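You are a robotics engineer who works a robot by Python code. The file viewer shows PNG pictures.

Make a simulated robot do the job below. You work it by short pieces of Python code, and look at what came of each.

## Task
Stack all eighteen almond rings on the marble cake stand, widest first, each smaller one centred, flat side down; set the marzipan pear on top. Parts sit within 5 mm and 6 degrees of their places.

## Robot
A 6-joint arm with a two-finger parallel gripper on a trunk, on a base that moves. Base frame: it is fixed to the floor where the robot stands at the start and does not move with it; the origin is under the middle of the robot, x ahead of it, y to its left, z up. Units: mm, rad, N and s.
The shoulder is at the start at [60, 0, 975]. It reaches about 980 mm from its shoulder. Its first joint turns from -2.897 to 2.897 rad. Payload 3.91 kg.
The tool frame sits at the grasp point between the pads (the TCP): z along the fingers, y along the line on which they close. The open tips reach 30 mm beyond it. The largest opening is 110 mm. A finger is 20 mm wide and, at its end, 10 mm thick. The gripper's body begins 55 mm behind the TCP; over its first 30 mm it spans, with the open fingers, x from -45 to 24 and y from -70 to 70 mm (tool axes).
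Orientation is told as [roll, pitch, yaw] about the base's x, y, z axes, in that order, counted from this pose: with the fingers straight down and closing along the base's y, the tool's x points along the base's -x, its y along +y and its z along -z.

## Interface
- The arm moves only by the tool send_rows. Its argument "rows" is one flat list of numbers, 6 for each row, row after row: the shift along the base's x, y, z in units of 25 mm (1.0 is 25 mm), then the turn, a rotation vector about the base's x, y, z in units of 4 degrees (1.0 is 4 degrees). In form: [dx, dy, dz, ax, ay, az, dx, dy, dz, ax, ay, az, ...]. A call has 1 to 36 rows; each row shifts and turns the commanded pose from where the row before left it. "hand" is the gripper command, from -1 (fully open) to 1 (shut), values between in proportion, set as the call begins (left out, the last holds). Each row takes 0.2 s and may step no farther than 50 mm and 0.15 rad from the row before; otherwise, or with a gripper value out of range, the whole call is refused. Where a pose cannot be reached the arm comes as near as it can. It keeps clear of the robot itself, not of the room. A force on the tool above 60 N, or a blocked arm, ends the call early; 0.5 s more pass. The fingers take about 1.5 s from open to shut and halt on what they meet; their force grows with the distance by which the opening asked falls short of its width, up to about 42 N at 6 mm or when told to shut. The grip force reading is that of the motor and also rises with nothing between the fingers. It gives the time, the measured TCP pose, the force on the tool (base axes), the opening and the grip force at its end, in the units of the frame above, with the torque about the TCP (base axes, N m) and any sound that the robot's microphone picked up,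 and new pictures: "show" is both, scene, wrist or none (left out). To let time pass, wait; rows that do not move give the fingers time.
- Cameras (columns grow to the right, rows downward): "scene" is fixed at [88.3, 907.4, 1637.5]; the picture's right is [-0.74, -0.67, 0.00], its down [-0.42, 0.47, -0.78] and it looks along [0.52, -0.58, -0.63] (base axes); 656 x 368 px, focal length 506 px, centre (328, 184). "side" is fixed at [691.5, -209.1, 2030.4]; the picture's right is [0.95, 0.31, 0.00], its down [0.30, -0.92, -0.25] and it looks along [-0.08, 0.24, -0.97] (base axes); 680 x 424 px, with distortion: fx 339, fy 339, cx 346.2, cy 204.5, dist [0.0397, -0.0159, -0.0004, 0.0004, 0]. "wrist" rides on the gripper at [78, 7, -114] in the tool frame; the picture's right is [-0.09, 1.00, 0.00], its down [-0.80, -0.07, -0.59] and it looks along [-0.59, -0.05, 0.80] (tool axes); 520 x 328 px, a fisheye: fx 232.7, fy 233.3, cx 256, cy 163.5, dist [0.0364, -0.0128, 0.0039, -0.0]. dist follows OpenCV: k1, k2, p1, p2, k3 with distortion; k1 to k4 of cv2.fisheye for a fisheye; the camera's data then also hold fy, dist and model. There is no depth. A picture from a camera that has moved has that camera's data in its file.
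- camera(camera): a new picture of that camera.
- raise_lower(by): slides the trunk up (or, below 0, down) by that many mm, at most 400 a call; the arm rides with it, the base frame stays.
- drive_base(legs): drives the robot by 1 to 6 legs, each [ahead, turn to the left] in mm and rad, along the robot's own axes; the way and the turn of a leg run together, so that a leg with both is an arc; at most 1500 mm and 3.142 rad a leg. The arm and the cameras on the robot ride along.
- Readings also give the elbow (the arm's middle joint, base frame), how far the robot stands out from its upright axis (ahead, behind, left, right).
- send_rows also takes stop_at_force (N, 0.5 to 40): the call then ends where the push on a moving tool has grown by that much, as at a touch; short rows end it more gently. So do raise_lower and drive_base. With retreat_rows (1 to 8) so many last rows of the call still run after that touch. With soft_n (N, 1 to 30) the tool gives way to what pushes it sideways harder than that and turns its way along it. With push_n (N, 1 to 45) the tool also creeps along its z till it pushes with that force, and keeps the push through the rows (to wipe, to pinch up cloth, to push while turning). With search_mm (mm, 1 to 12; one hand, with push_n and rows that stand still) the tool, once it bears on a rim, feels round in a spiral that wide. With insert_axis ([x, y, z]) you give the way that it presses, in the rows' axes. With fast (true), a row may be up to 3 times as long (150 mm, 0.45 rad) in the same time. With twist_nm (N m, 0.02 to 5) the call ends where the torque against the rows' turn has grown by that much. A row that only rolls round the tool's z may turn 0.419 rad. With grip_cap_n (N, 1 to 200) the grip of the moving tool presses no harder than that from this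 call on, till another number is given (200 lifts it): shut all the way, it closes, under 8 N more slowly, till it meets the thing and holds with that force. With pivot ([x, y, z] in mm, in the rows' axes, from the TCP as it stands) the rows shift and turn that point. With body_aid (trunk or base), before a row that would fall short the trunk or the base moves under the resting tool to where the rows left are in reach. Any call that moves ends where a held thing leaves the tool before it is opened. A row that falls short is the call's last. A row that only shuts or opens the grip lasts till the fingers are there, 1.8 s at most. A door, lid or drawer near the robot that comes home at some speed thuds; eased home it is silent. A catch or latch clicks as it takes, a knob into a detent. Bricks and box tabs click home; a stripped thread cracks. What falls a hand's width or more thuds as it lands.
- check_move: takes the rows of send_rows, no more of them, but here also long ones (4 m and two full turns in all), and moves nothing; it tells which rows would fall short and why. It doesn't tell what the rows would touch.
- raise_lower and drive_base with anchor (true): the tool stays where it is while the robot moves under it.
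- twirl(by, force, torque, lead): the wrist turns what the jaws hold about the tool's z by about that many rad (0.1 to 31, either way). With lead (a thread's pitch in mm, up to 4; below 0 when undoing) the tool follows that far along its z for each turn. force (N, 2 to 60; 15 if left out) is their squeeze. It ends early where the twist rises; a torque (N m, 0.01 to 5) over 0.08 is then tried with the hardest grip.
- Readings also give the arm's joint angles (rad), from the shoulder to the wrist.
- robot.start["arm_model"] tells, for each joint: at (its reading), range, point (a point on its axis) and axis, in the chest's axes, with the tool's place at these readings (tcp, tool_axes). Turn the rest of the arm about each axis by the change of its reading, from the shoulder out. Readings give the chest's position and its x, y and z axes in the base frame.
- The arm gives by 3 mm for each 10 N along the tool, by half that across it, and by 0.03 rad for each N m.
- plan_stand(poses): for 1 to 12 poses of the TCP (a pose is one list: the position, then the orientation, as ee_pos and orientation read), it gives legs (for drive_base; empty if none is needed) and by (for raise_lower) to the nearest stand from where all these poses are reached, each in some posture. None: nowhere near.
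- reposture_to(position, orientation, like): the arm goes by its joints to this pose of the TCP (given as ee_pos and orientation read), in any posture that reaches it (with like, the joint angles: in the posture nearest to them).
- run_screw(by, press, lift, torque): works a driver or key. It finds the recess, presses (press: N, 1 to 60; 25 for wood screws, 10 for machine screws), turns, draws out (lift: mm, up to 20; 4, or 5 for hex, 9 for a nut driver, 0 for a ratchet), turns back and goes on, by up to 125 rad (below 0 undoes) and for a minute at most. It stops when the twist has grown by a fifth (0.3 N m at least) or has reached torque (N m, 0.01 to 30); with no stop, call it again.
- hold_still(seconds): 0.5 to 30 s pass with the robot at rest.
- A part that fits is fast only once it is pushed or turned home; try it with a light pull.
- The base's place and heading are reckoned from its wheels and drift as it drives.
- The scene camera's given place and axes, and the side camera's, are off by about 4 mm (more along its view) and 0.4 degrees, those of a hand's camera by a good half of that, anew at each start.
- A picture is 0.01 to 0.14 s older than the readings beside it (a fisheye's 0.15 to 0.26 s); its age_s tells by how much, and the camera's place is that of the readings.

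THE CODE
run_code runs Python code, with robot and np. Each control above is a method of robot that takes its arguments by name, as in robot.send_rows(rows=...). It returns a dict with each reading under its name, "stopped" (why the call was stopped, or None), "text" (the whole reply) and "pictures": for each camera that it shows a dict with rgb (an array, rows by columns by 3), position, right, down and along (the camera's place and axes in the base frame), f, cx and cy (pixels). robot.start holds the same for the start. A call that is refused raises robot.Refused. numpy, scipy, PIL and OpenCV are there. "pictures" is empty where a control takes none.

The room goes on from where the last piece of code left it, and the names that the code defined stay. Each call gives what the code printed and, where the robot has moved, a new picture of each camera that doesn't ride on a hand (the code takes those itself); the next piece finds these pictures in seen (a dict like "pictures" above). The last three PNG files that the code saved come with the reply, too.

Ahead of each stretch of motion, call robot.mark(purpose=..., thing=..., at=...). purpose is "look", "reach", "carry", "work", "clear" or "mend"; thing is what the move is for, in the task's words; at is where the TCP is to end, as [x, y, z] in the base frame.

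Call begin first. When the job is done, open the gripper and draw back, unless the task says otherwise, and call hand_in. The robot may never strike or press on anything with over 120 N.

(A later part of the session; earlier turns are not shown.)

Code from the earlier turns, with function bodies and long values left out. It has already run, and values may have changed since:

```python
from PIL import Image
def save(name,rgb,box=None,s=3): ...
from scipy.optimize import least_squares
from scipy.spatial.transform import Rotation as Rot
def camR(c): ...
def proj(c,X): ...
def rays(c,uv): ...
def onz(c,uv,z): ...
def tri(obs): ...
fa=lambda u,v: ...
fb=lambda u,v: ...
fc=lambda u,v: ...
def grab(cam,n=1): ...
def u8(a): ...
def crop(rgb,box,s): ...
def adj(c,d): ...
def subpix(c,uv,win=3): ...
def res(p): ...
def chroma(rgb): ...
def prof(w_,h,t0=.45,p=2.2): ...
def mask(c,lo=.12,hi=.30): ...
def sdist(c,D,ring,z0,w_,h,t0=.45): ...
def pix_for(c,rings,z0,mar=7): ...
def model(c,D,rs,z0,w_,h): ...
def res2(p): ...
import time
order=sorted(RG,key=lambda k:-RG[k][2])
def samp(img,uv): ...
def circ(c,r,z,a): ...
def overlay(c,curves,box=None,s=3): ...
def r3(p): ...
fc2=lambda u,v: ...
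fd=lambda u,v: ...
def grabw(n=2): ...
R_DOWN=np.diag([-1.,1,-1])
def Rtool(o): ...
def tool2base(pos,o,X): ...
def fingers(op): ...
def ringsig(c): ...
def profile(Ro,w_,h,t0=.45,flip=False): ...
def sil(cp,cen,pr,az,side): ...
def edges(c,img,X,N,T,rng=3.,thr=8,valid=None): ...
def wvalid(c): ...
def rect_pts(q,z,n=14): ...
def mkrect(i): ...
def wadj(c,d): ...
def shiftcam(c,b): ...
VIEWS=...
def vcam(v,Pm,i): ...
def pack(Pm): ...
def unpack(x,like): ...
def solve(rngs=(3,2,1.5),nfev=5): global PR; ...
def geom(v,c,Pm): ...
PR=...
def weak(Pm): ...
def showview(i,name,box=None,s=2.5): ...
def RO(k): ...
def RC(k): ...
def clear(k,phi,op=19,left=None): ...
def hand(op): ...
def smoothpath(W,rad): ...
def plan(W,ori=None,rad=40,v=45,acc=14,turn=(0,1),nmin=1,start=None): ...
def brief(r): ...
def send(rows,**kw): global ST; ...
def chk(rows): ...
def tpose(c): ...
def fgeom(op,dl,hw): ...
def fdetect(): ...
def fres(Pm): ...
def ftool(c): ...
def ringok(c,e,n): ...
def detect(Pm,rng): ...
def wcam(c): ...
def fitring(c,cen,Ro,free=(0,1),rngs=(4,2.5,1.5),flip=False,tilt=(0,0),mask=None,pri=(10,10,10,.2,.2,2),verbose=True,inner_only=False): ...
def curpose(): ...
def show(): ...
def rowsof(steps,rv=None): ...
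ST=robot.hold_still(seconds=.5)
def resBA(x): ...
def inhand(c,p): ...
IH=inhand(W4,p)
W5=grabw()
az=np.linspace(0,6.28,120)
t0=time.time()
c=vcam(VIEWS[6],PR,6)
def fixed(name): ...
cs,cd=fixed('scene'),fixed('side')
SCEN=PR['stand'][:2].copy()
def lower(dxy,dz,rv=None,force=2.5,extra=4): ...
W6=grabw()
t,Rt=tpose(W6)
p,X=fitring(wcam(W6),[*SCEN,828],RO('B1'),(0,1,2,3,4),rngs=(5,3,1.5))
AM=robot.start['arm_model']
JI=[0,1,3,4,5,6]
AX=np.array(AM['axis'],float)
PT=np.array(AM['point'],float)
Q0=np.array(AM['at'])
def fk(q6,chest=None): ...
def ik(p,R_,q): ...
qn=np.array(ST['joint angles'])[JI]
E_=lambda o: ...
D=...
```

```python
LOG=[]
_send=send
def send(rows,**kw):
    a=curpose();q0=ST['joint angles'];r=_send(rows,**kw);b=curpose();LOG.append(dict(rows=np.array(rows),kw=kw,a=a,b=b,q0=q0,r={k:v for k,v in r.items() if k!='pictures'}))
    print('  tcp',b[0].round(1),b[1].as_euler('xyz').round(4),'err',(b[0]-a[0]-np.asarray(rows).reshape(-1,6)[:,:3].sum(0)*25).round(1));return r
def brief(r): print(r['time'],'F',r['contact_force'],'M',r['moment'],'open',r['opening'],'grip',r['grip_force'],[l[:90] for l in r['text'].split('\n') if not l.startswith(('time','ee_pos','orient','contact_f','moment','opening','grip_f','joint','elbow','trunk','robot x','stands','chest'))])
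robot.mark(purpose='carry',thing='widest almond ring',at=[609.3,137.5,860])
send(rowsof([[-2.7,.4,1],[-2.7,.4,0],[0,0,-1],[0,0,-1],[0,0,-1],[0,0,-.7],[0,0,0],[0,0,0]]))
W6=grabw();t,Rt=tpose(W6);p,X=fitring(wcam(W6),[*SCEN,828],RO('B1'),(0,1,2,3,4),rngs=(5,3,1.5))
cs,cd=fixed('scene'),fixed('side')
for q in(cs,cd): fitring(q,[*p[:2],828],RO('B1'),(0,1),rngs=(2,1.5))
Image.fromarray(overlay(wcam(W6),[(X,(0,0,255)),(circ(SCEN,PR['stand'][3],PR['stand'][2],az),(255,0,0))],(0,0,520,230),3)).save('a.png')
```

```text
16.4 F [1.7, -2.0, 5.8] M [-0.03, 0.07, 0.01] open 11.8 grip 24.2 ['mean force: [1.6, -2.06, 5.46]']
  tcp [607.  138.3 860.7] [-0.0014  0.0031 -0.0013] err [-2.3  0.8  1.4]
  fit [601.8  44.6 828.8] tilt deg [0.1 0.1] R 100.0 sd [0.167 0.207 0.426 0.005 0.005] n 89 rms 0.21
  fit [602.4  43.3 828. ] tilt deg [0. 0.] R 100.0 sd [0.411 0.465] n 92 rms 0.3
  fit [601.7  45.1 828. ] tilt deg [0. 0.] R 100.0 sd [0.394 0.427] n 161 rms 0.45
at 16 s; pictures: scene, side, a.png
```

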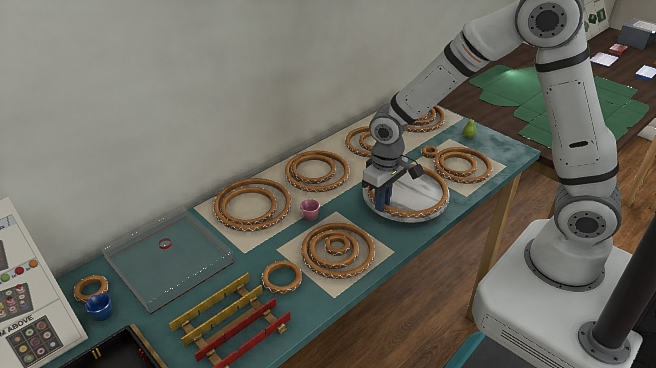

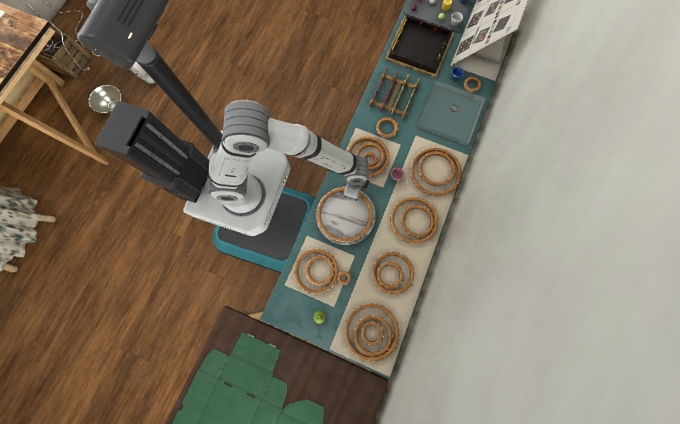

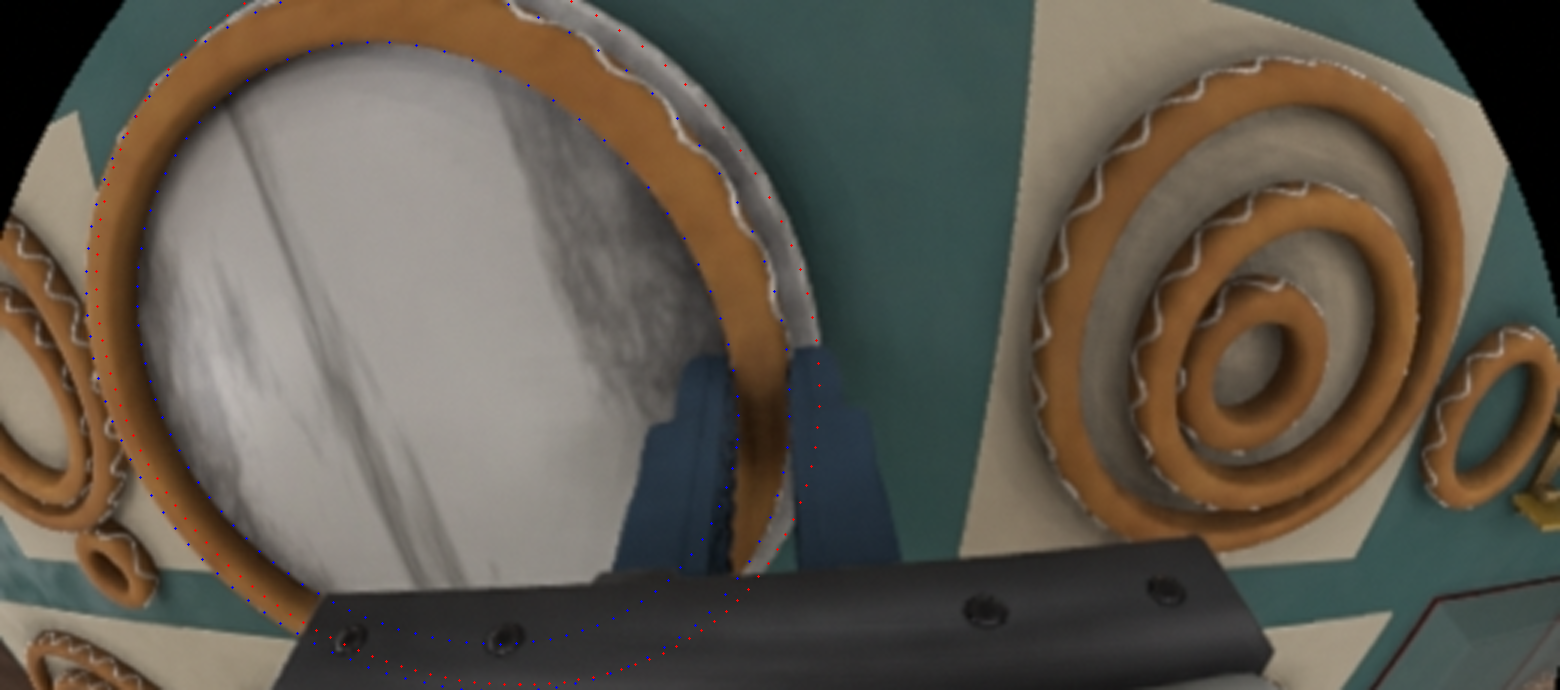

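```python
ZT=799.3;ZG=ZT+32
def name(k): return 'almond ring %d of 18 (widest first)'%(order.index(k)+1)
def mark(purpose,thing,at): robot.mark(purpose=purpose,thing=thing,at=[round(float(x),1) for x in at])
def release(k,op,up=.8):
    p,_=curpose();mark('clear',name(k),p+[0,0,up]);send(rowsof([[0,0,up]]),hand=hand(op))
def yawof(phi): return (phi-np.pi/2+np.pi/2)%np.pi-np.pi/2
def reach(k,phi,op,zc):
    p,_=curpose();cl,G=clear(k,phi,op);print(k,'clearance',round(cl,1),G.round(1));tg=np.r_[G,ZG+1.5]
    mark('reach',name(k),[*G,ZG])
    rows=plan([[p[0],p[1],zc],[G[0],G[1],max(905,zc-.35*np.linalg.norm(G-p[:2]))],tg+[0,0,4]],[0,0,yawof(phi)],rad=35,turn=(.1,.8))
    rows=np.vstack([rows,rowsof([[0,0,-2.5],[0,0,-1.5],[0,0,0]])]);ck=chk(rows);assert 'every row' in ck,ck
    send(rows,hand=hand(op))
    c=grabw(1);q,X=fitring(wcam(c),[*RC(k),ZT],RO(k),(0,1,2));t,Rt=tpose(c);ih=Rt.T@(q[:3]-t);print('  ring in tool',ih.round(1),'wall off',round(abs(ih[1])-RO(k)+6,1))
    Image.fromarray(overlay(wcam(c),[(X,(0,0,255))],(0,0,520,230),2.5)).save('a.png');return q,ih
release('B1',24)
c=grabw(1);p,X=fitring(wcam(c),[*SCEN,828.5],RO('B1'),(0,1,2))
q,ih=reach('D1',-np.pi/2,24,915)
PLACED={}
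cs,cd=fixed('scene'),fixed('side')
for q_ in(cs,cd): fitring(q_,[*p[:2],828.3],RO('B1'),(0,1),rngs=(2,1.5))
```

```text
17.4 F [-0.4, 0.0, 0.5] M [0.02, -0.04, 0.0] open 23.5 grip 0.1 []
  tcp [607.7 137.6 860.2] [ 0.0007  0.0038 -0.0007] err [ 0.6 -0.7 -1.3]
  fit [602.8  43.6 828.9] tilt deg [0. 0.] R 100.0 sd [0.137 0.154 0.214] n 93 rms 0.35
D1 clearance 11.4 [875.5 229.1]
20.7 F [-0.7, 0.1, 1.1] M [0.0, 0.0, -0.01] open 23.5 grip 0.0 []
  tcp [875.4 227.3 832.9] [ 0.0007  0.003  -0.0019] err [-0.  -1.8  0.1]
  fit [876.6 317.5 800.2] tilt deg [0. 0.] R 95.4 sd [0.156 0.136 0.231] n 78 rms 0.44
  ring in tool [-1.  90.2 32.7] wall off 0.7
  fit [602.4  43.4 828.3] tilt deg [0. 0.] R 100.0 sd [0.312 0.351] n 161 rms 0.22
  fit [601.9  44.5 828.3] tilt deg [0. 0.] R 100.0 sd [0.389 0.392] n 178 rms 0.52
at 21 s; pictures: scene, side, a.png
```

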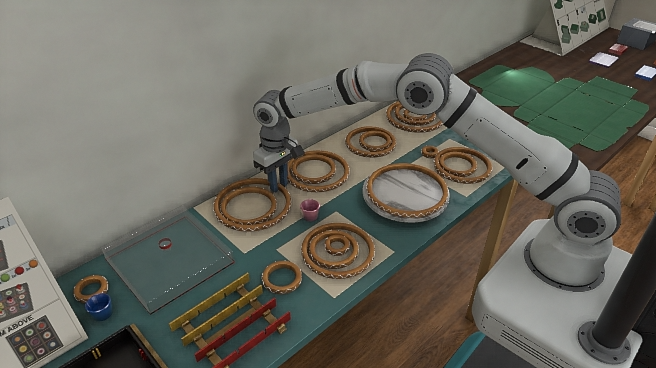

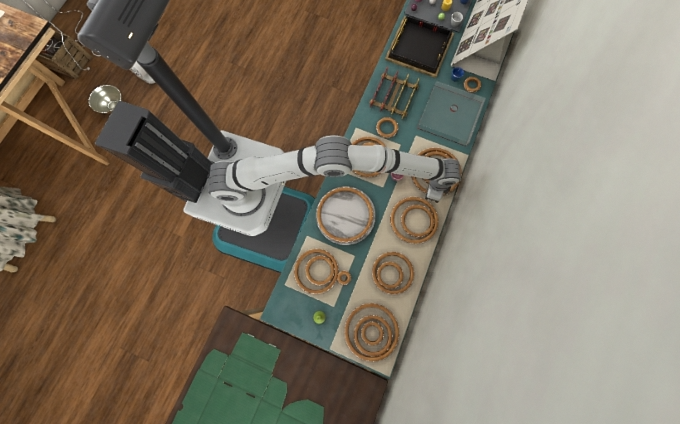

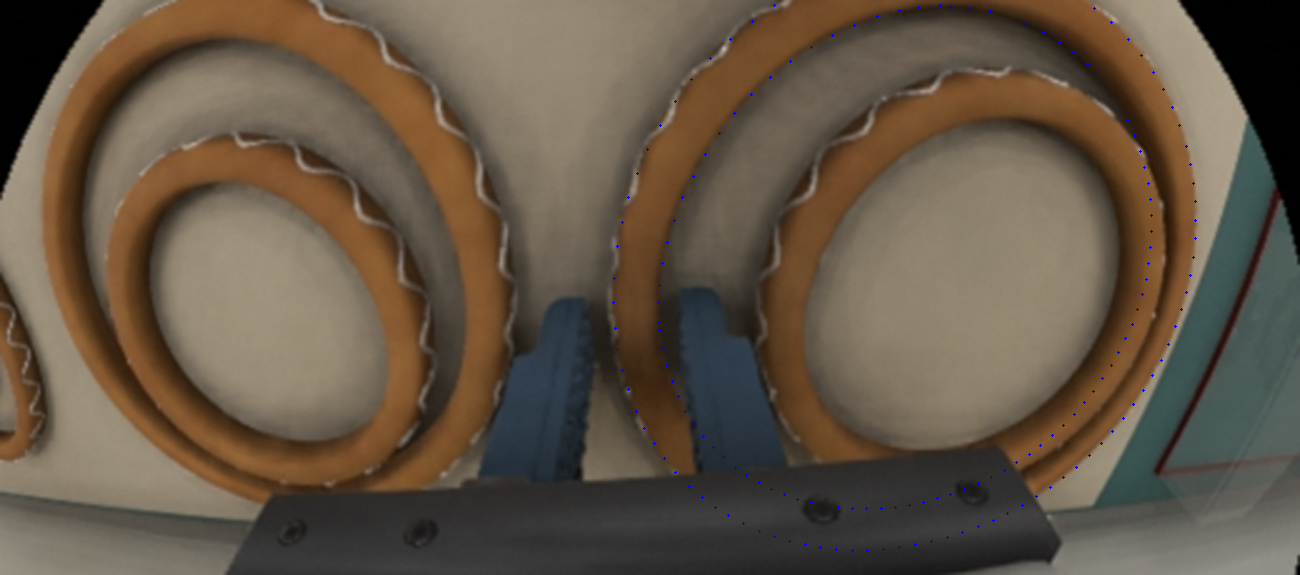

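```python
HR=13.3;ZS=828.7
PLACED={'B1':np.array([602.3,43.8,ZS])}
TGT=np.array([603.8,43.8])
def towermask(c,mar=2.5):
    H,Wd=c['rgb'].shape[:2];uu,vv=np.meshgrid(np.arange(0,Wd),np.arange(0,H));uv=np.c_[uu.ravel(),vv.ravel()];Dd=rays(c,uv);Dd[:,2]=np.minimum(Dd[:,2],-1e-3)
    m=np.ones(len(uv),bool)
    for k,p in PLACED.items(): m&=sdist(c,Dd,[p[0],p[1],RO(k)],p[2],12,HR)[0]>mar
    return m.reshape(H,Wd)
def grip(k,d=(0,0,0),cap=25):
    p,_=curpose();mark('reach',name(k),p+d)
    send(rowsof([d]+[[0,0,0]]*4),hand=1,grip_cap_n=cap)
def heldfit(k,guess,tilt=(0,0),rngs=(5,3,1.5),tower=False,img='a.png',free=(0,1,2,3,4),pri=(10,10,2,.03,.03,2)):
    c=grabw(1);cc=wcam(c);t,Rt=tpose(c)
    q,X=fitring(cc,t+Rt@guess,RO(k),free,rngs=rngs,tilt=tilt,mask=towermask(cc,1.5) if tower else None,pri=pri)
    ih=Rt.T@(q[:3]-t);print('  in hand',ih.round(1))
    if img: Image.fromarray(overlay(cc,[(X,(0,0,255))],(0,0,520,230),2.5)).save(img)
    return q,ih
def ztop(): return list(PLACED.values())[-1][2]+HR
def carry(k,ih,yaw,gap=9,zc=None):
    p,_=curpose();Rt=Rtool([0,0,yaw]);tg=np.r_[TGT,ztop()+gap]-Rt@ih;zc=max(tg[2]+32,905)
    mark('carry',name(k),tg-[0,0,gap]);dv=tg[:2]-p[:2]
    W=[[p[0],p[1],max(890,zc-12)],[tg[0],tg[1],zc+8],tg+[0,0,5]]
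    rows=np.vstack([plan(W,[0,0,yaw],rad=32,v=42,acc=12,turn=(.2,.8)),rowsof([[0,0,-3],[0,0,-2],[0,0,0],[0,0,0]])]);ck=chk(rows);assert 'every row' in ck,ck
    send(rows)
grip('D1',[0,.6,-.7]);q,ih=heldfit('D1',ih,img=None,rngs=(8,5,3,1.5));assert 10<ST['opening']<15
carry('D1',ih,0)
q,ih2=heldfit('D1',ih+[0,0,1.5],tilt=(-.015,0),tower=True)
cs,cd=fixed('scene'),fixed('side')
Image.fromarray(crop(cs['rgb'],(345,130,470,235),8)).save('b.png')
```

```text
22.7 F [-0.9, 0.5, 0.6] M [-0.06, 0.03, 0.02] open 12.2 grip 21.9 ['mean force: [-0.15, 0.04, 0.82]']
  tcp [875.2 228.4 830.9] [ 0.0023 -0.0002  0.    ] err [-0.2  0.4 -1.3]
  fit [881.1 317.7 799.5] tilt deg [-0.1  0.4] R 95.4 sd [0.189 0.199 0.466 0.006 0.006] n 62 rms 0.17
  in hand [-5.9 89.3 31.6]
26.6 F [-0.1, 0.7, 0.0] M [-0.05, -0.02, -0.03] open 12.2 grip 21.4 ['mean force: [-0.03, 0.03, -1.17]']
  tcp [596.5 -43.6 882.7] [-0.0028  0.0003  0.0015] err [-1.5  1.9  0.1]
  fit [602.1  45.6 850.8] tilt deg [-0.5  0.3] R 95.4 sd [0.16  0.307 0.63  0.007 0.006] n 42 rms 0.18
  in hand [-5.8 89.3 31.6]
at 27 s; pictures: scene, side, a.png, b.png
```

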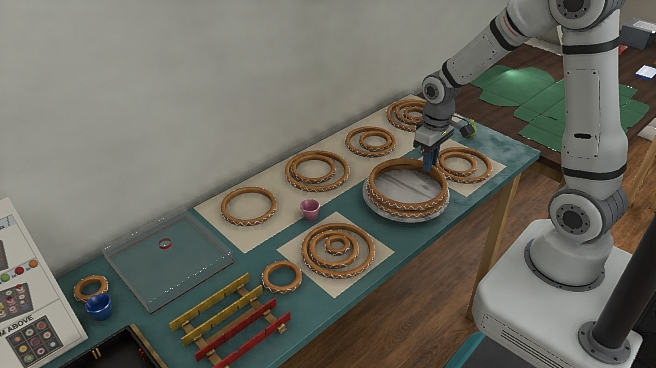

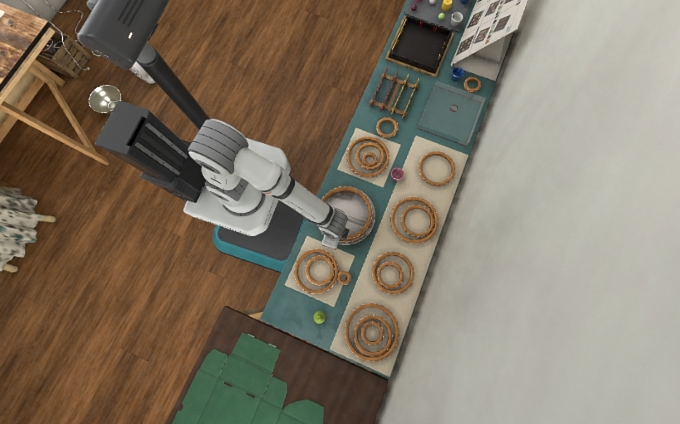

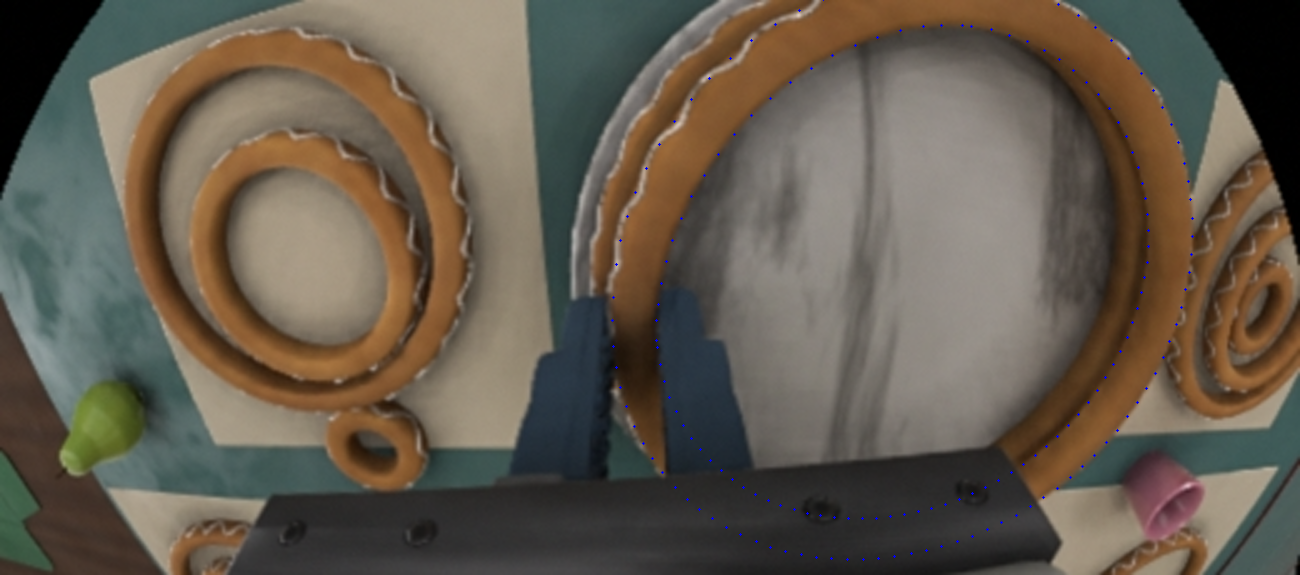

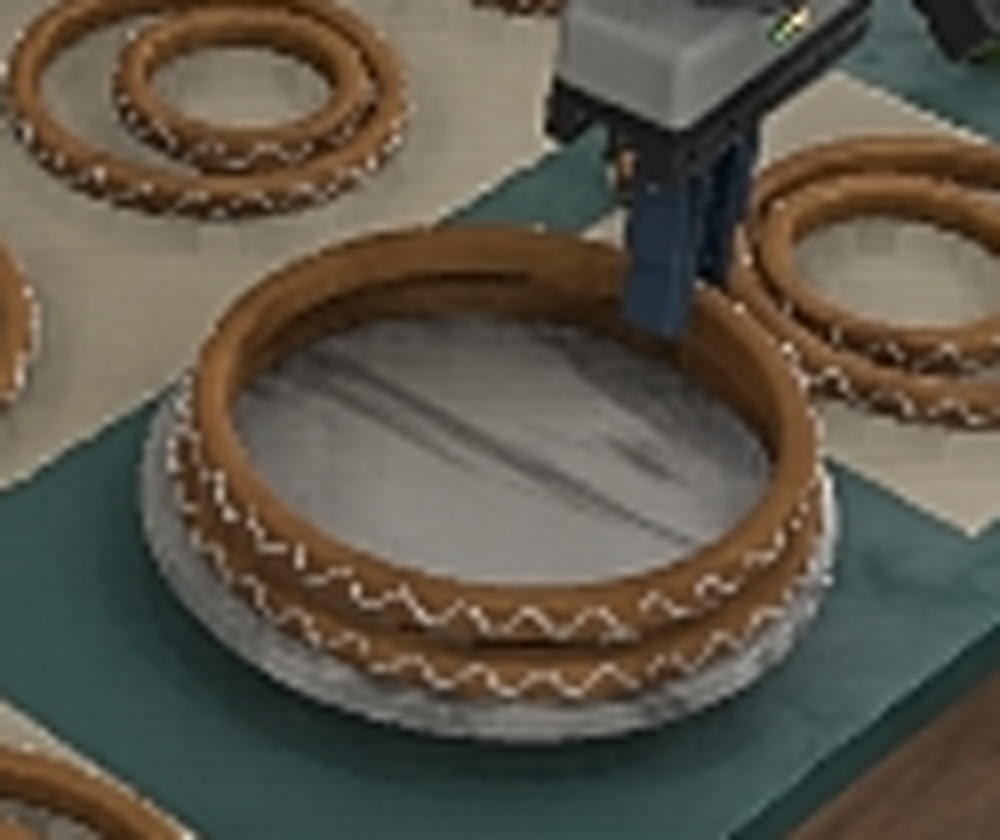

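```python
def setdown(k,q,ih,tgt=None,gain=.85,press=.6):
    tgt=TGT if tgt is None else np.asarray(tgt);d=(tgt-q[:2])*gain;dz=q[2]-ztop()+press
    f=np.array([.35,.3,.2,.15]);st=np.c_[np.outer([.55,.45,0,0],d),-dz*f]
    send(rowsof(np.vstack([st,[[0,0,0]]*2])))
    q,ih=heldfit(k,ih,tower=True,rngs=(3,1.5));print('  off axis',(q[:2]-SCEN).round(1),'off ring below',(q[:2]-list(PLACED.values())[-1][:2]).round(1),'z exp',round(ztop(),1));return q,ih
q,ih2=setdown('D1',q,ih2,[603.4,43.8])
```

```text
27.9 F [-0.7, -1.2, 4.1] M [0.0, 0.04, 0.0] open 12.2 grip 21.8 ['mean force: [-0.36, 0.08, 3.52]']
  tcp [598.7 -44.6 873.9] [ 0.0002 -0.0005 -0.0018] err [1.2 0.5 0.7]
  fit [604.8  44.9 842.3] tilt deg [-0.1  0.2] R 95.4 sd [0.174 0.589 1.186 0.011 0.006] n 44 rms 0.19
  in hand [-5.8 89.5 31.6]
  off axis [0.5 1.1] off ring below [2.5 1.1] z exp 842.0
at 28 s; pictures: scene, side, a.png
```

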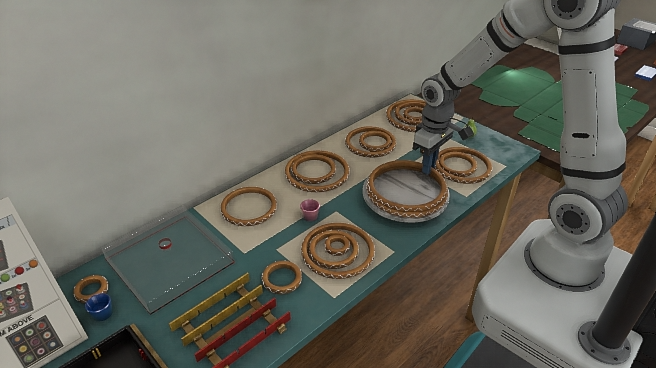

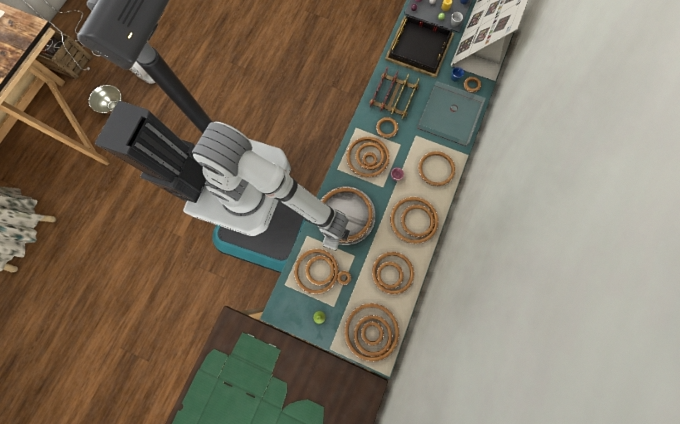

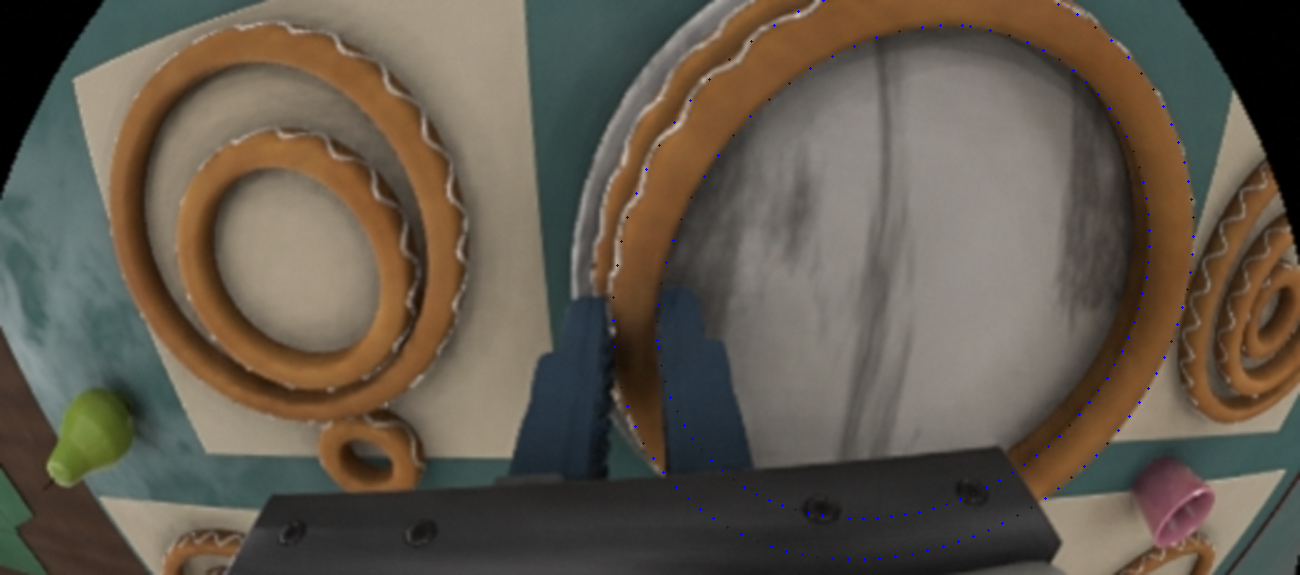

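```python
def checktop(k,img='b.png'):
    p=PLACED.pop(k);o=[];ims=[]
    for nm in('scene','side'):
        c=fixed(nm);q,X=fitring(c,p,RO(k),(0,1),rngs=(2,1.5),mask=towermask(c,0.5),verbose=False);o.append(q[:2])
        u=proj(c,[*SCEN,p[2]-.3*(p[2]-ZS)])[0].astype(int);h=65 if nm=='scene' else 40
        ims.append(overlay(c,[(X[::3],(0,0,255))],(u[0]-h,max(0,u[1]-h),u[0]+h,max(0,u[1]-h)+2*h),520/(2*h)))
    PLACED[k]=p;print('  top ring off axis: hand',(p[:2]-SCEN).round(1),'scene',(o[0]-SCEN).round(1),'side',(o[1]-SCEN).round(1))
    Image.fromarray(np.hstack(ims)).save(img)
def letgo(k,q,ih,op):
    release(k,op);q2,_=heldfit(k,ih,tower=True,rngs=(3,1.5),img=None,free=(0,1,2));PLACED[k]=np.r_[q2[:2],(q[2]+ztop())/2]
letgo('D1',q,ih2,24)
q,ih=reach('A1',np.pi/2,24,curpose()[0][2]+55);checktop('D1')
```

```text
29.3 F [0.1, 0.4, -0.3] M [0.02, -0.02, 0.0] open 24.3 grip 0.1 []
  tcp [598.2 -46.2 874.7] [0.0008 0.0007 0.002 ] err [-0.5 -1.6  0. ]
  fit [603.7  43.2 842.5] tilt deg [0. 0.] R 95.4 sd [0.158 0.219 0.314] n 48 rms 0.24
  in hand [-5.7 89.4 32.3]
A1 clearance 8.9 [ 814.9 -222.8]
32.5 F [-0.4, 0.2, -0.2] M [0.01, 0.01, -0.01] open 24.3 grip 0.1 []
  tcp [ 815.4 -223.5  832.4] [ 0.0007  0.0017 -0.0001] err [ 0.5 -0.7 -0.4]
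  fit [ 815.6 -308.6  798.4] tilt deg [0. 0.] R 90.9 sd [0.118 0.154 0.251] n 92 rms 0.33
  ring in tool [ -0.2 -85.1  34. ] wall off 0.1
  top ring off axis: hand [-0.6 -0.6] scene [-0.5  0.6] side [-0.8  1.4]
at 33 s; pictures: scene, side, a.png, b.png
```

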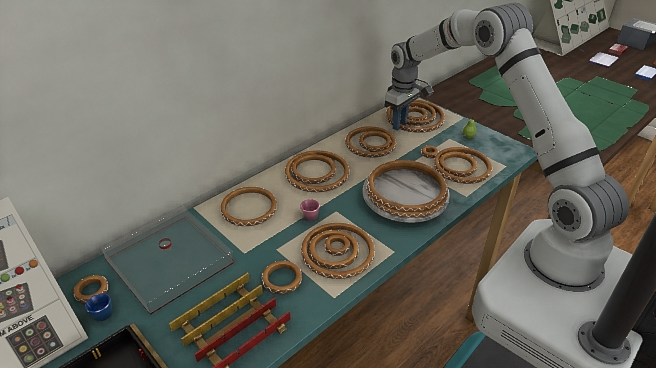

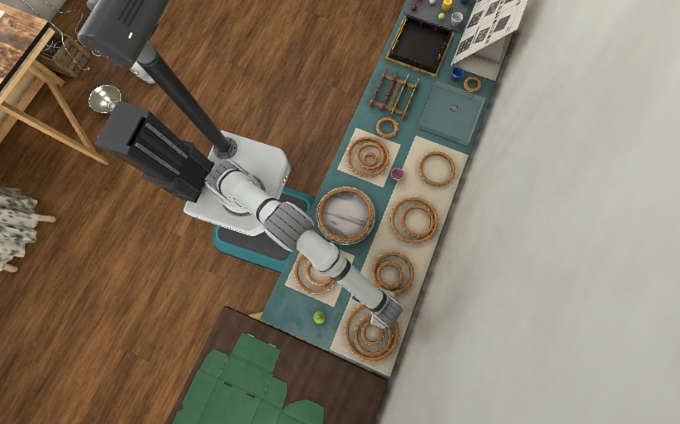

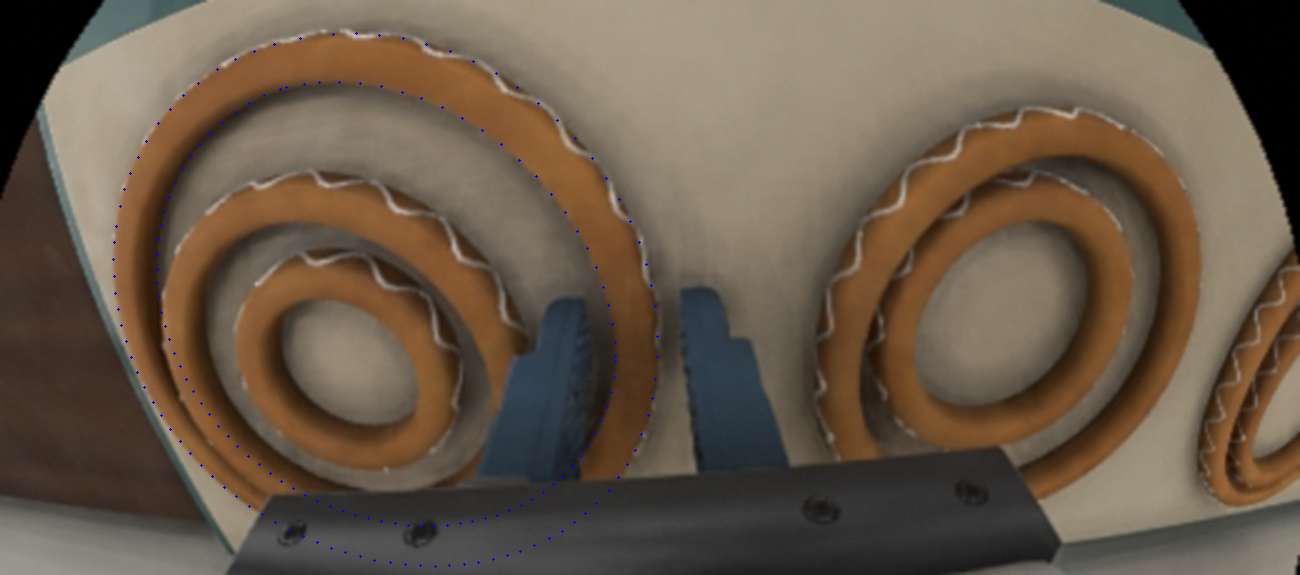

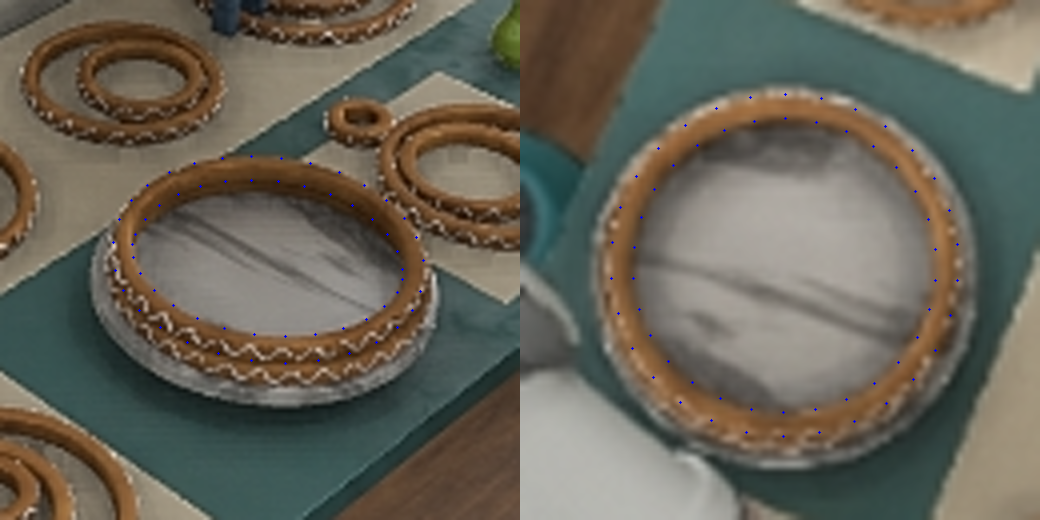

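```python
TGT=np.array([604.0,43.6])
def reach(k,phi,op,zc,yaw=None):
    p,_=curpose();cl,G=clear(k,phi,op);print(k,'clearance',round(cl,1),G.round(1));tg=np.r_[G,ZG+.8]
    mark('reach',name(k),[*G,ZG])
    rows=plan([[p[0],p[1],zc],[G[0],G[1],max(905,zc-.35*np.linalg.norm(G-p[:2]))],tg+[0,0,4]],[0,0,yawof(phi) if yaw is None else yaw],rad=35,turn=(.1,.8))
    rows=np.vstack([rows,rowsof([[0,0,-2.5],[0,0,-1.5],[0,0,0],[0,0,0]])]);ck=chk(rows);assert 'every row' in ck,ck
    send(rows,hand=hand(op))
    c=grabw(1);q,X=fitring(wcam(c),[*RC(k),ZT],RO(k),(0,1,2));t,Rt=tpose(c);ih=Rt.T@(q[:3]-t);print('  ring in tool',ih.round(1),'wall off',round(abs(ih[1])-RO(k)+6,1))
    Image.fromarray(overlay(wcam(c),[(X,(0,0,255))],(0,0,520,230),2.5)).save('a.png');return q,ih
def pickplace(k,ih,yaw,cap=25):
    p,R_=curpose();Rt=R_.as_matrix()@R_DOWN;off=np.sign(ih[1])*(abs(ih[1])-RO(k)+6);d=Rt@[0,off*.7,0];d[2]=-np.clip(ih[2]-32.6,-1,1.5)
    grip(k,d,cap);assert 10<ST['opening']<15
    q,ih=heldfit(k,ih,img=None,rngs=(8,5,3,1.5))
    carry(k,ih,yaw)
    q,ih2=heldfit(k,ih,tower=True)
    assert np.linalg.norm(q[:2]-TGT)<7 and abs(q[2]-ztop()-9)<5 and np.abs(q[3:5]).max()<.05
    return setdown(k,q,ih2)
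q,ih2=pickplace('A1',ih,0)
```

```text
33.6 F [-0.8, -1.3, 0.2] M [-0.05, -0.04, 0.03] open 13.0 grip 24.4 ['mean force: [0.13, -0.22, 0.61]']
  tcp [ 814.  -222.7  830.7] [-0.001   0.0025  0.0037] err [-1.4  0.9 -0.3]
  fit [ 811.2 -307.8  799.1] tilt deg [-0.1  0.1] R 90.9 sd [0.138 0.212 0.44  0.005 0.006] n 83 rms 0.29
  in hand [  3.1 -85.1  31.7]
37.7 F [1.2, 1.0, -0.2] M [0.05, 0.03, -0.02] open 13.0 grip 23.3 ['mean force: [-0.19, -0.09, -0.46]']
  tcp [608.7 128.7 894.7] [-0.004  -0.0054 -0.0081] err [ 1.7  0.  -1.4]
  fit [604.8  43.9 863.8] tilt deg [-0.  -0.2] R 90.9 sd [0.228 0.303 0.553 0.008 0.009] n 28 rms 0.17
  in hand [  3.4 -84.7  31.3]
39.0 F [0.0, -0.2, -0.9] M [0.03, 0.03, -0.02] open 13.0 grip 24.1 ['mean force: [0.02, -0.19, -0.9]']
  tcp [607.8 128.9 887.4] [-0.0033 -0.0062 -0.0098] err [-0.2  0.4  1.6]
  fit [603.7  43.8 855.9] tilt deg [-0.1 -0.2] R 90.9 sd [0.263 0.746 1.364 0.013 0.009] n 28 rms 0.13
  in hand [  3.5 -85.   31.8]
  off axis [-0.6 -0.1] off ring below [-0.   0.6] z exp 855.5
at 39 s; pictures: scene, side, a.png
```

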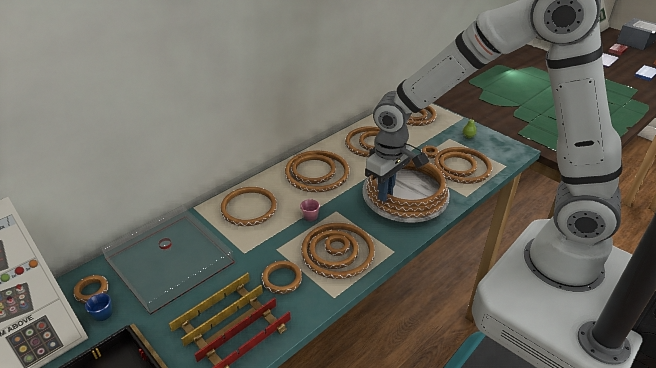

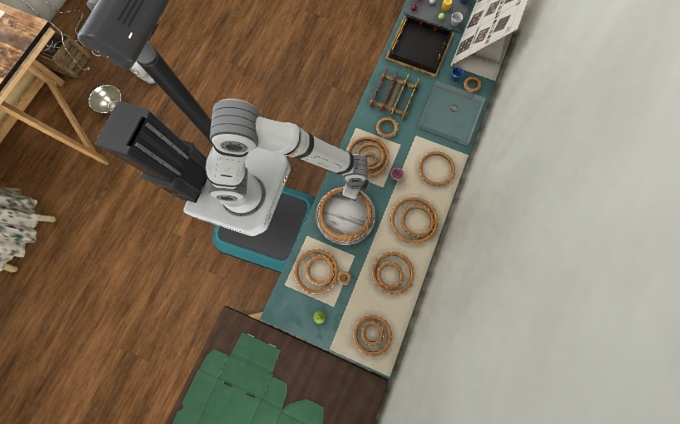

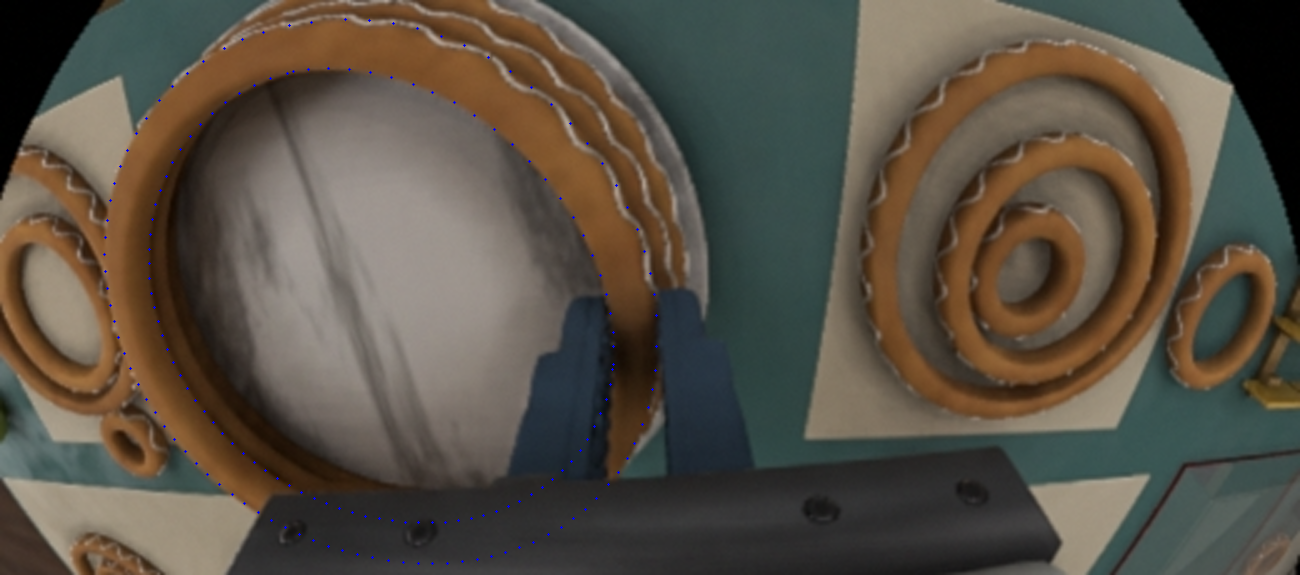

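```python
def meanF():
    import re;m=re.search(r'mean force: \[([^\]]*)\]',ST['text']);return np.array([float(x) for x in m.group(1).split(',')]) if m else np.array(ST['contact_force'])
def letgo(k,q,ih,op):
    fz=meanF()[2];release(k,op,up=float(np.clip((fz-1.2)*.3,-.7,1.5)));q2,_=heldfit(k,ih,tower=True,rngs=(3,1.5),img=None,free=(0,1,2));PLACED[k]=np.r_[q2[:2],(q2[2]+ztop())/2]
letgo('A1',q,ih2,22)
q,ih=reach('C1',np.radians(-122),22,curpose()[0][2]+55);checktop('A1')
assert abs(abs(ih[1])-RO('C1')+6)<4 and 30<ih[2]<36
q,ih2=pickplace('C1',ih,np.radians(-12))
```

```text
40.1 F [0.8, -0.2, -0.1] M [0.01, 0.01, 0.02] open 21.9 grip 0.0 []
  tcp [607.8 129.3 887. ] [-0.0034 -0.006  -0.0098] err [-0.   0.5  0.2]
  fit [603.9  43.9 855.3] tilt deg [0. 0.] R 90.9 sd [0.162 0.197 0.351] n 42 rms 0.26
  in hand [  3.3 -85.4  32. ]
C1 clearance 6.5 [806.   42.8]
43.3 F [0.3, -0.3, 0.3] M [-0.01, 0.01, -0.01] open 21.9 grip 0.0 ['mean force: [0.09, -0.09, -0.15]']
  tcp [804.7  42.5 830.4] [ 0.0022 -0.0002 -0.5535] err [-1.2 -0.3 -1.7]
  fit [847.2 109.1 799.3] tilt deg [0. 0.] R 86.4 sd [0.104 0.142 0.241] n 89 rms 0.36
  ring in tool [-1.1 78.9 31.3] wall off -1.5
  top ring off axis: hand [-0.4  0. ] scene [-1.2  0.3] side [-1.2  1.9]
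44.4 F [-0.8, -0.9, -0.5] M [0.03, 0.01, 0.02] open 12.6 grip 24.4 ['mean force: [0.2, -0.12, -0.25]']
  tcp [804.2  42.4 830.5] [ 0.0003 -0.0006 -0.5547] err [ 0.   0.8 -0.9]
  fit [843.8 112.3 798.7] tilt deg [0.1 0.6] R 86.4 sd [0.122 0.172 0.384 0.007 0.005] n 80 rms 0.22
  in hand [ 3.1 80.3 31.8]
47.7 F [-0.6, -0.1, -0.9] M [-0.07, 0.01, -0.03] open 12.6 grip 25.1 ['mean force: [-0.12, -0.29, -0.93]']
  tcp [591.7 -36.  911.3] [ 0.0033  0.0041 -0.2099] err [ 1.3 -0.5  1.7]
  fit [605.   43.3 879.8] tilt deg [-0.1  0.5] R 86.4 sd [0.146 0.203 0.413 0.007 0.007] n 45 rms 0.15
  in hand [ 3.4 80.2 31.8]
49.0 F [-0.7, 0.4, -0.6] M [-0.02, 0.02, 0.02] open 12.6 grip 25.0 ['mean force: [0.1, 0.04, -0.74]']
  tcp [588.7 -36.2 900.1] [ 0.0037  0.002  -0.2094] err [-2.2 -0.4  0.6]
  fit [602.   43.4 868.2] tilt deg [0.  0.3] R 86.4 sd [0.173 0.466 1.129 0.013 0.007] n 41 rms 0.14
  in hand [ 3.4 80.5 32.2]
  off axis [-2.3 -0.4] off ring below [-1.9 -0.5] z exp 868.7
at 49 s; pictures: scene, side, b.png, a.png
```

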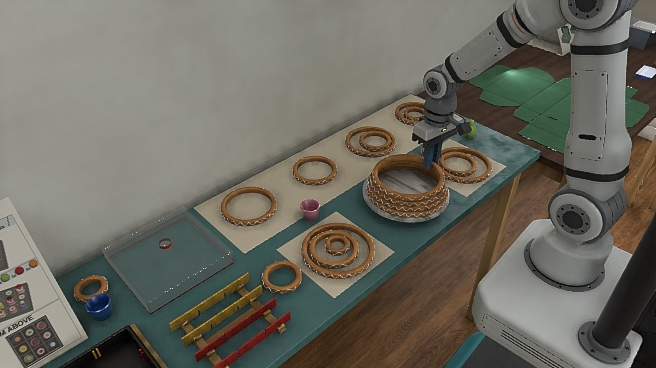

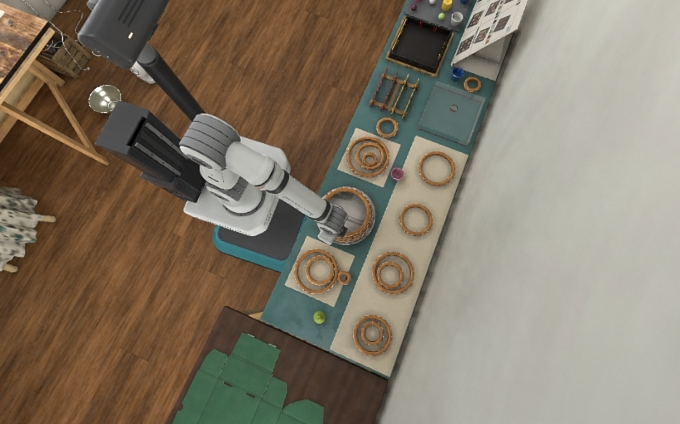

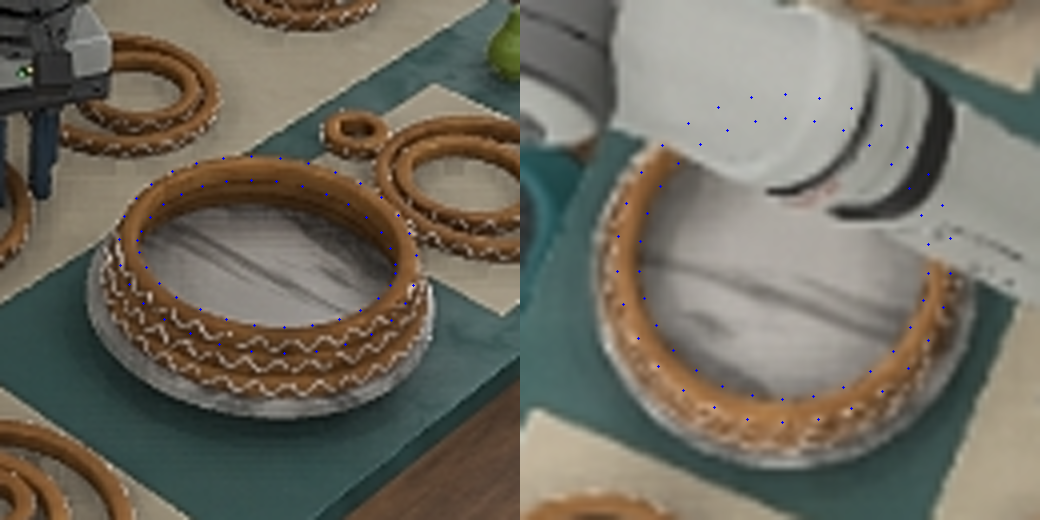

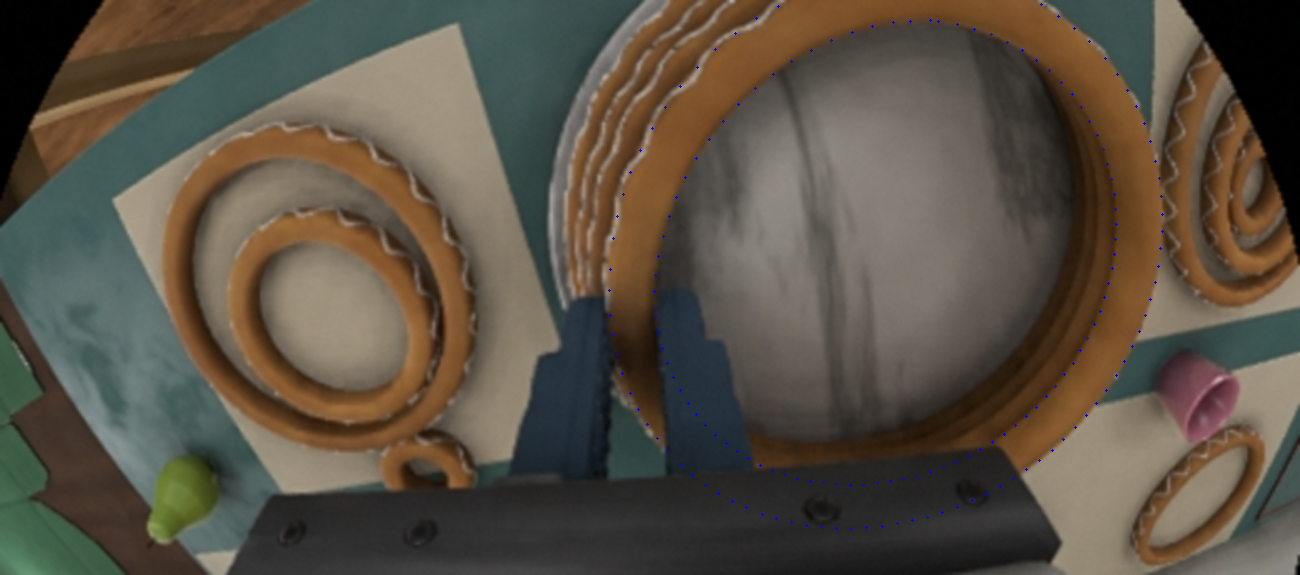

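```python
def ontable(k=None): return [m for m in order if m not in PLACED and m!=k]
def locate(c0,k=None,verbose=True,held=None):
    """refine a hand camera pose against the mapped papers, stand and rings still on the table"""
    c=wcam(c0);v=dict(c=c0,kind='w',rings=[m for m in ontable(k) if np.linalg.norm(RC(m)-c['position'][:2])<480]);d=np.zeros(6)
    rs=ringsig(c);red=c['rgb'][...,0].astype(np.float32);val=wvalid(c)&towermask(c,3)
    for rng in(3,1.5):
        cc=wadj(c,d);E=[];Nn=[];XX=[];Wt=[]
        for ty,X,N,T in geom(v,cc,PR):
            e,n,ok=edges(cc,rs if ty=='r' else red,X,N,T,rng,8 if ty=='r' else 12,val);ok&=((X-cc['position'])@camR(cc)[2])>20
            if ty=='r': ok&=ringok(cc,e,n)
            else:
                o=np.stack([samp(cc['rgb'][...,j].astype(np.float32),e+2.5*n) for j in range(3)],1);ok&=(o[:,1]>o[:,0]*1.12)&(samp(rs,e-2*n)<-45)
            E.append(e[ok]);Nn.append(n[ok]);XX.append(X[ok]);Wt.append(np.full(ok.sum(),.6 if ty=='r' else .25))
        E,Nn,XX,Wt=np.vstack(E),np.vstack(Nn),np.vstack(XX),np.concatenate(Wt)
        def f(d):
            r=((proj(wadj(c,d),XX)-E)*Nn).sum(1)/Wt;return np.r_[np.sign(r)*np.sqrt(2*np.log1p(r*r/2))*.5,d[:3]/1.,d[3:]/.002]
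        d=least_squares(f,d,x_scale='jac').x
    cc=wadj(c,d);t,Rt=tpose(c0);tc=camR(c)@(t+Rt@[0,0,30]-c['position']);dt=cc['position']+camR(cc).T@tc-(t+Rt@[0,0,30])
    if verbose: print('  located: tips shift',dt.round(1),'n',len(E))
    return cc,dt
c=grabw(2);cc,dt=locate(c,'C1');t,Rt=tpose(c)
fitring(cc,t+Rt@ih2,RO('C1'),(0,1,2),rngs=(3,1.5),mask=towermask(cc,1.5),tilt=q[3:5]);
cum=np.cumsum([l['b'][0]-l['a'][0]-l['rows'].reshape(-1,6)[:,:3].sum(0)*25 for l in LOG],0)
ee=np.array([l['r']['ee_pos'] for l in LOG]);cp=np.array([l['b'][0] for l in LOG])
e1=cum-cum.mean(0);e2=cum+ee-cp;e2-=e2.mean(0)
print('sd cam',e1.std(0),'sd ee',e2.std(0),'sd diff',(ee-cp).std(0),'mean diff',(ee-cp).mean(0),'last',e1[-1],e2[-1])
PLACED['C1']=q[:3].copy();checktop('C1');PLACED.pop('C1');
```

```text
located: tips shift [0.9 1.5 0.8] n 212
  fit [602.9  44.9 869.1] tilt deg [0.  0.3] R 86.4 sd [0.13  0.271 0.366] n 43 rms 0.17
sd cam [0.76920813 0.82760023 1.08311516] sd ee [0.80440986 0.78849347 1.02968856] sd diff [0.68887264 0.95836663 0.79280891] mean diff [-0.77031194  0.81395785  0.14665948] last [-1.71792738  0.18430584 -0.01882198] [-0.9140973   0.06582612  0.51521342]
  top ring off axis: hand [-2.3 -0.4] scene [-0.5  0.7] side [-3.6 -2.4]
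at 49 s; pictures: b.png
```

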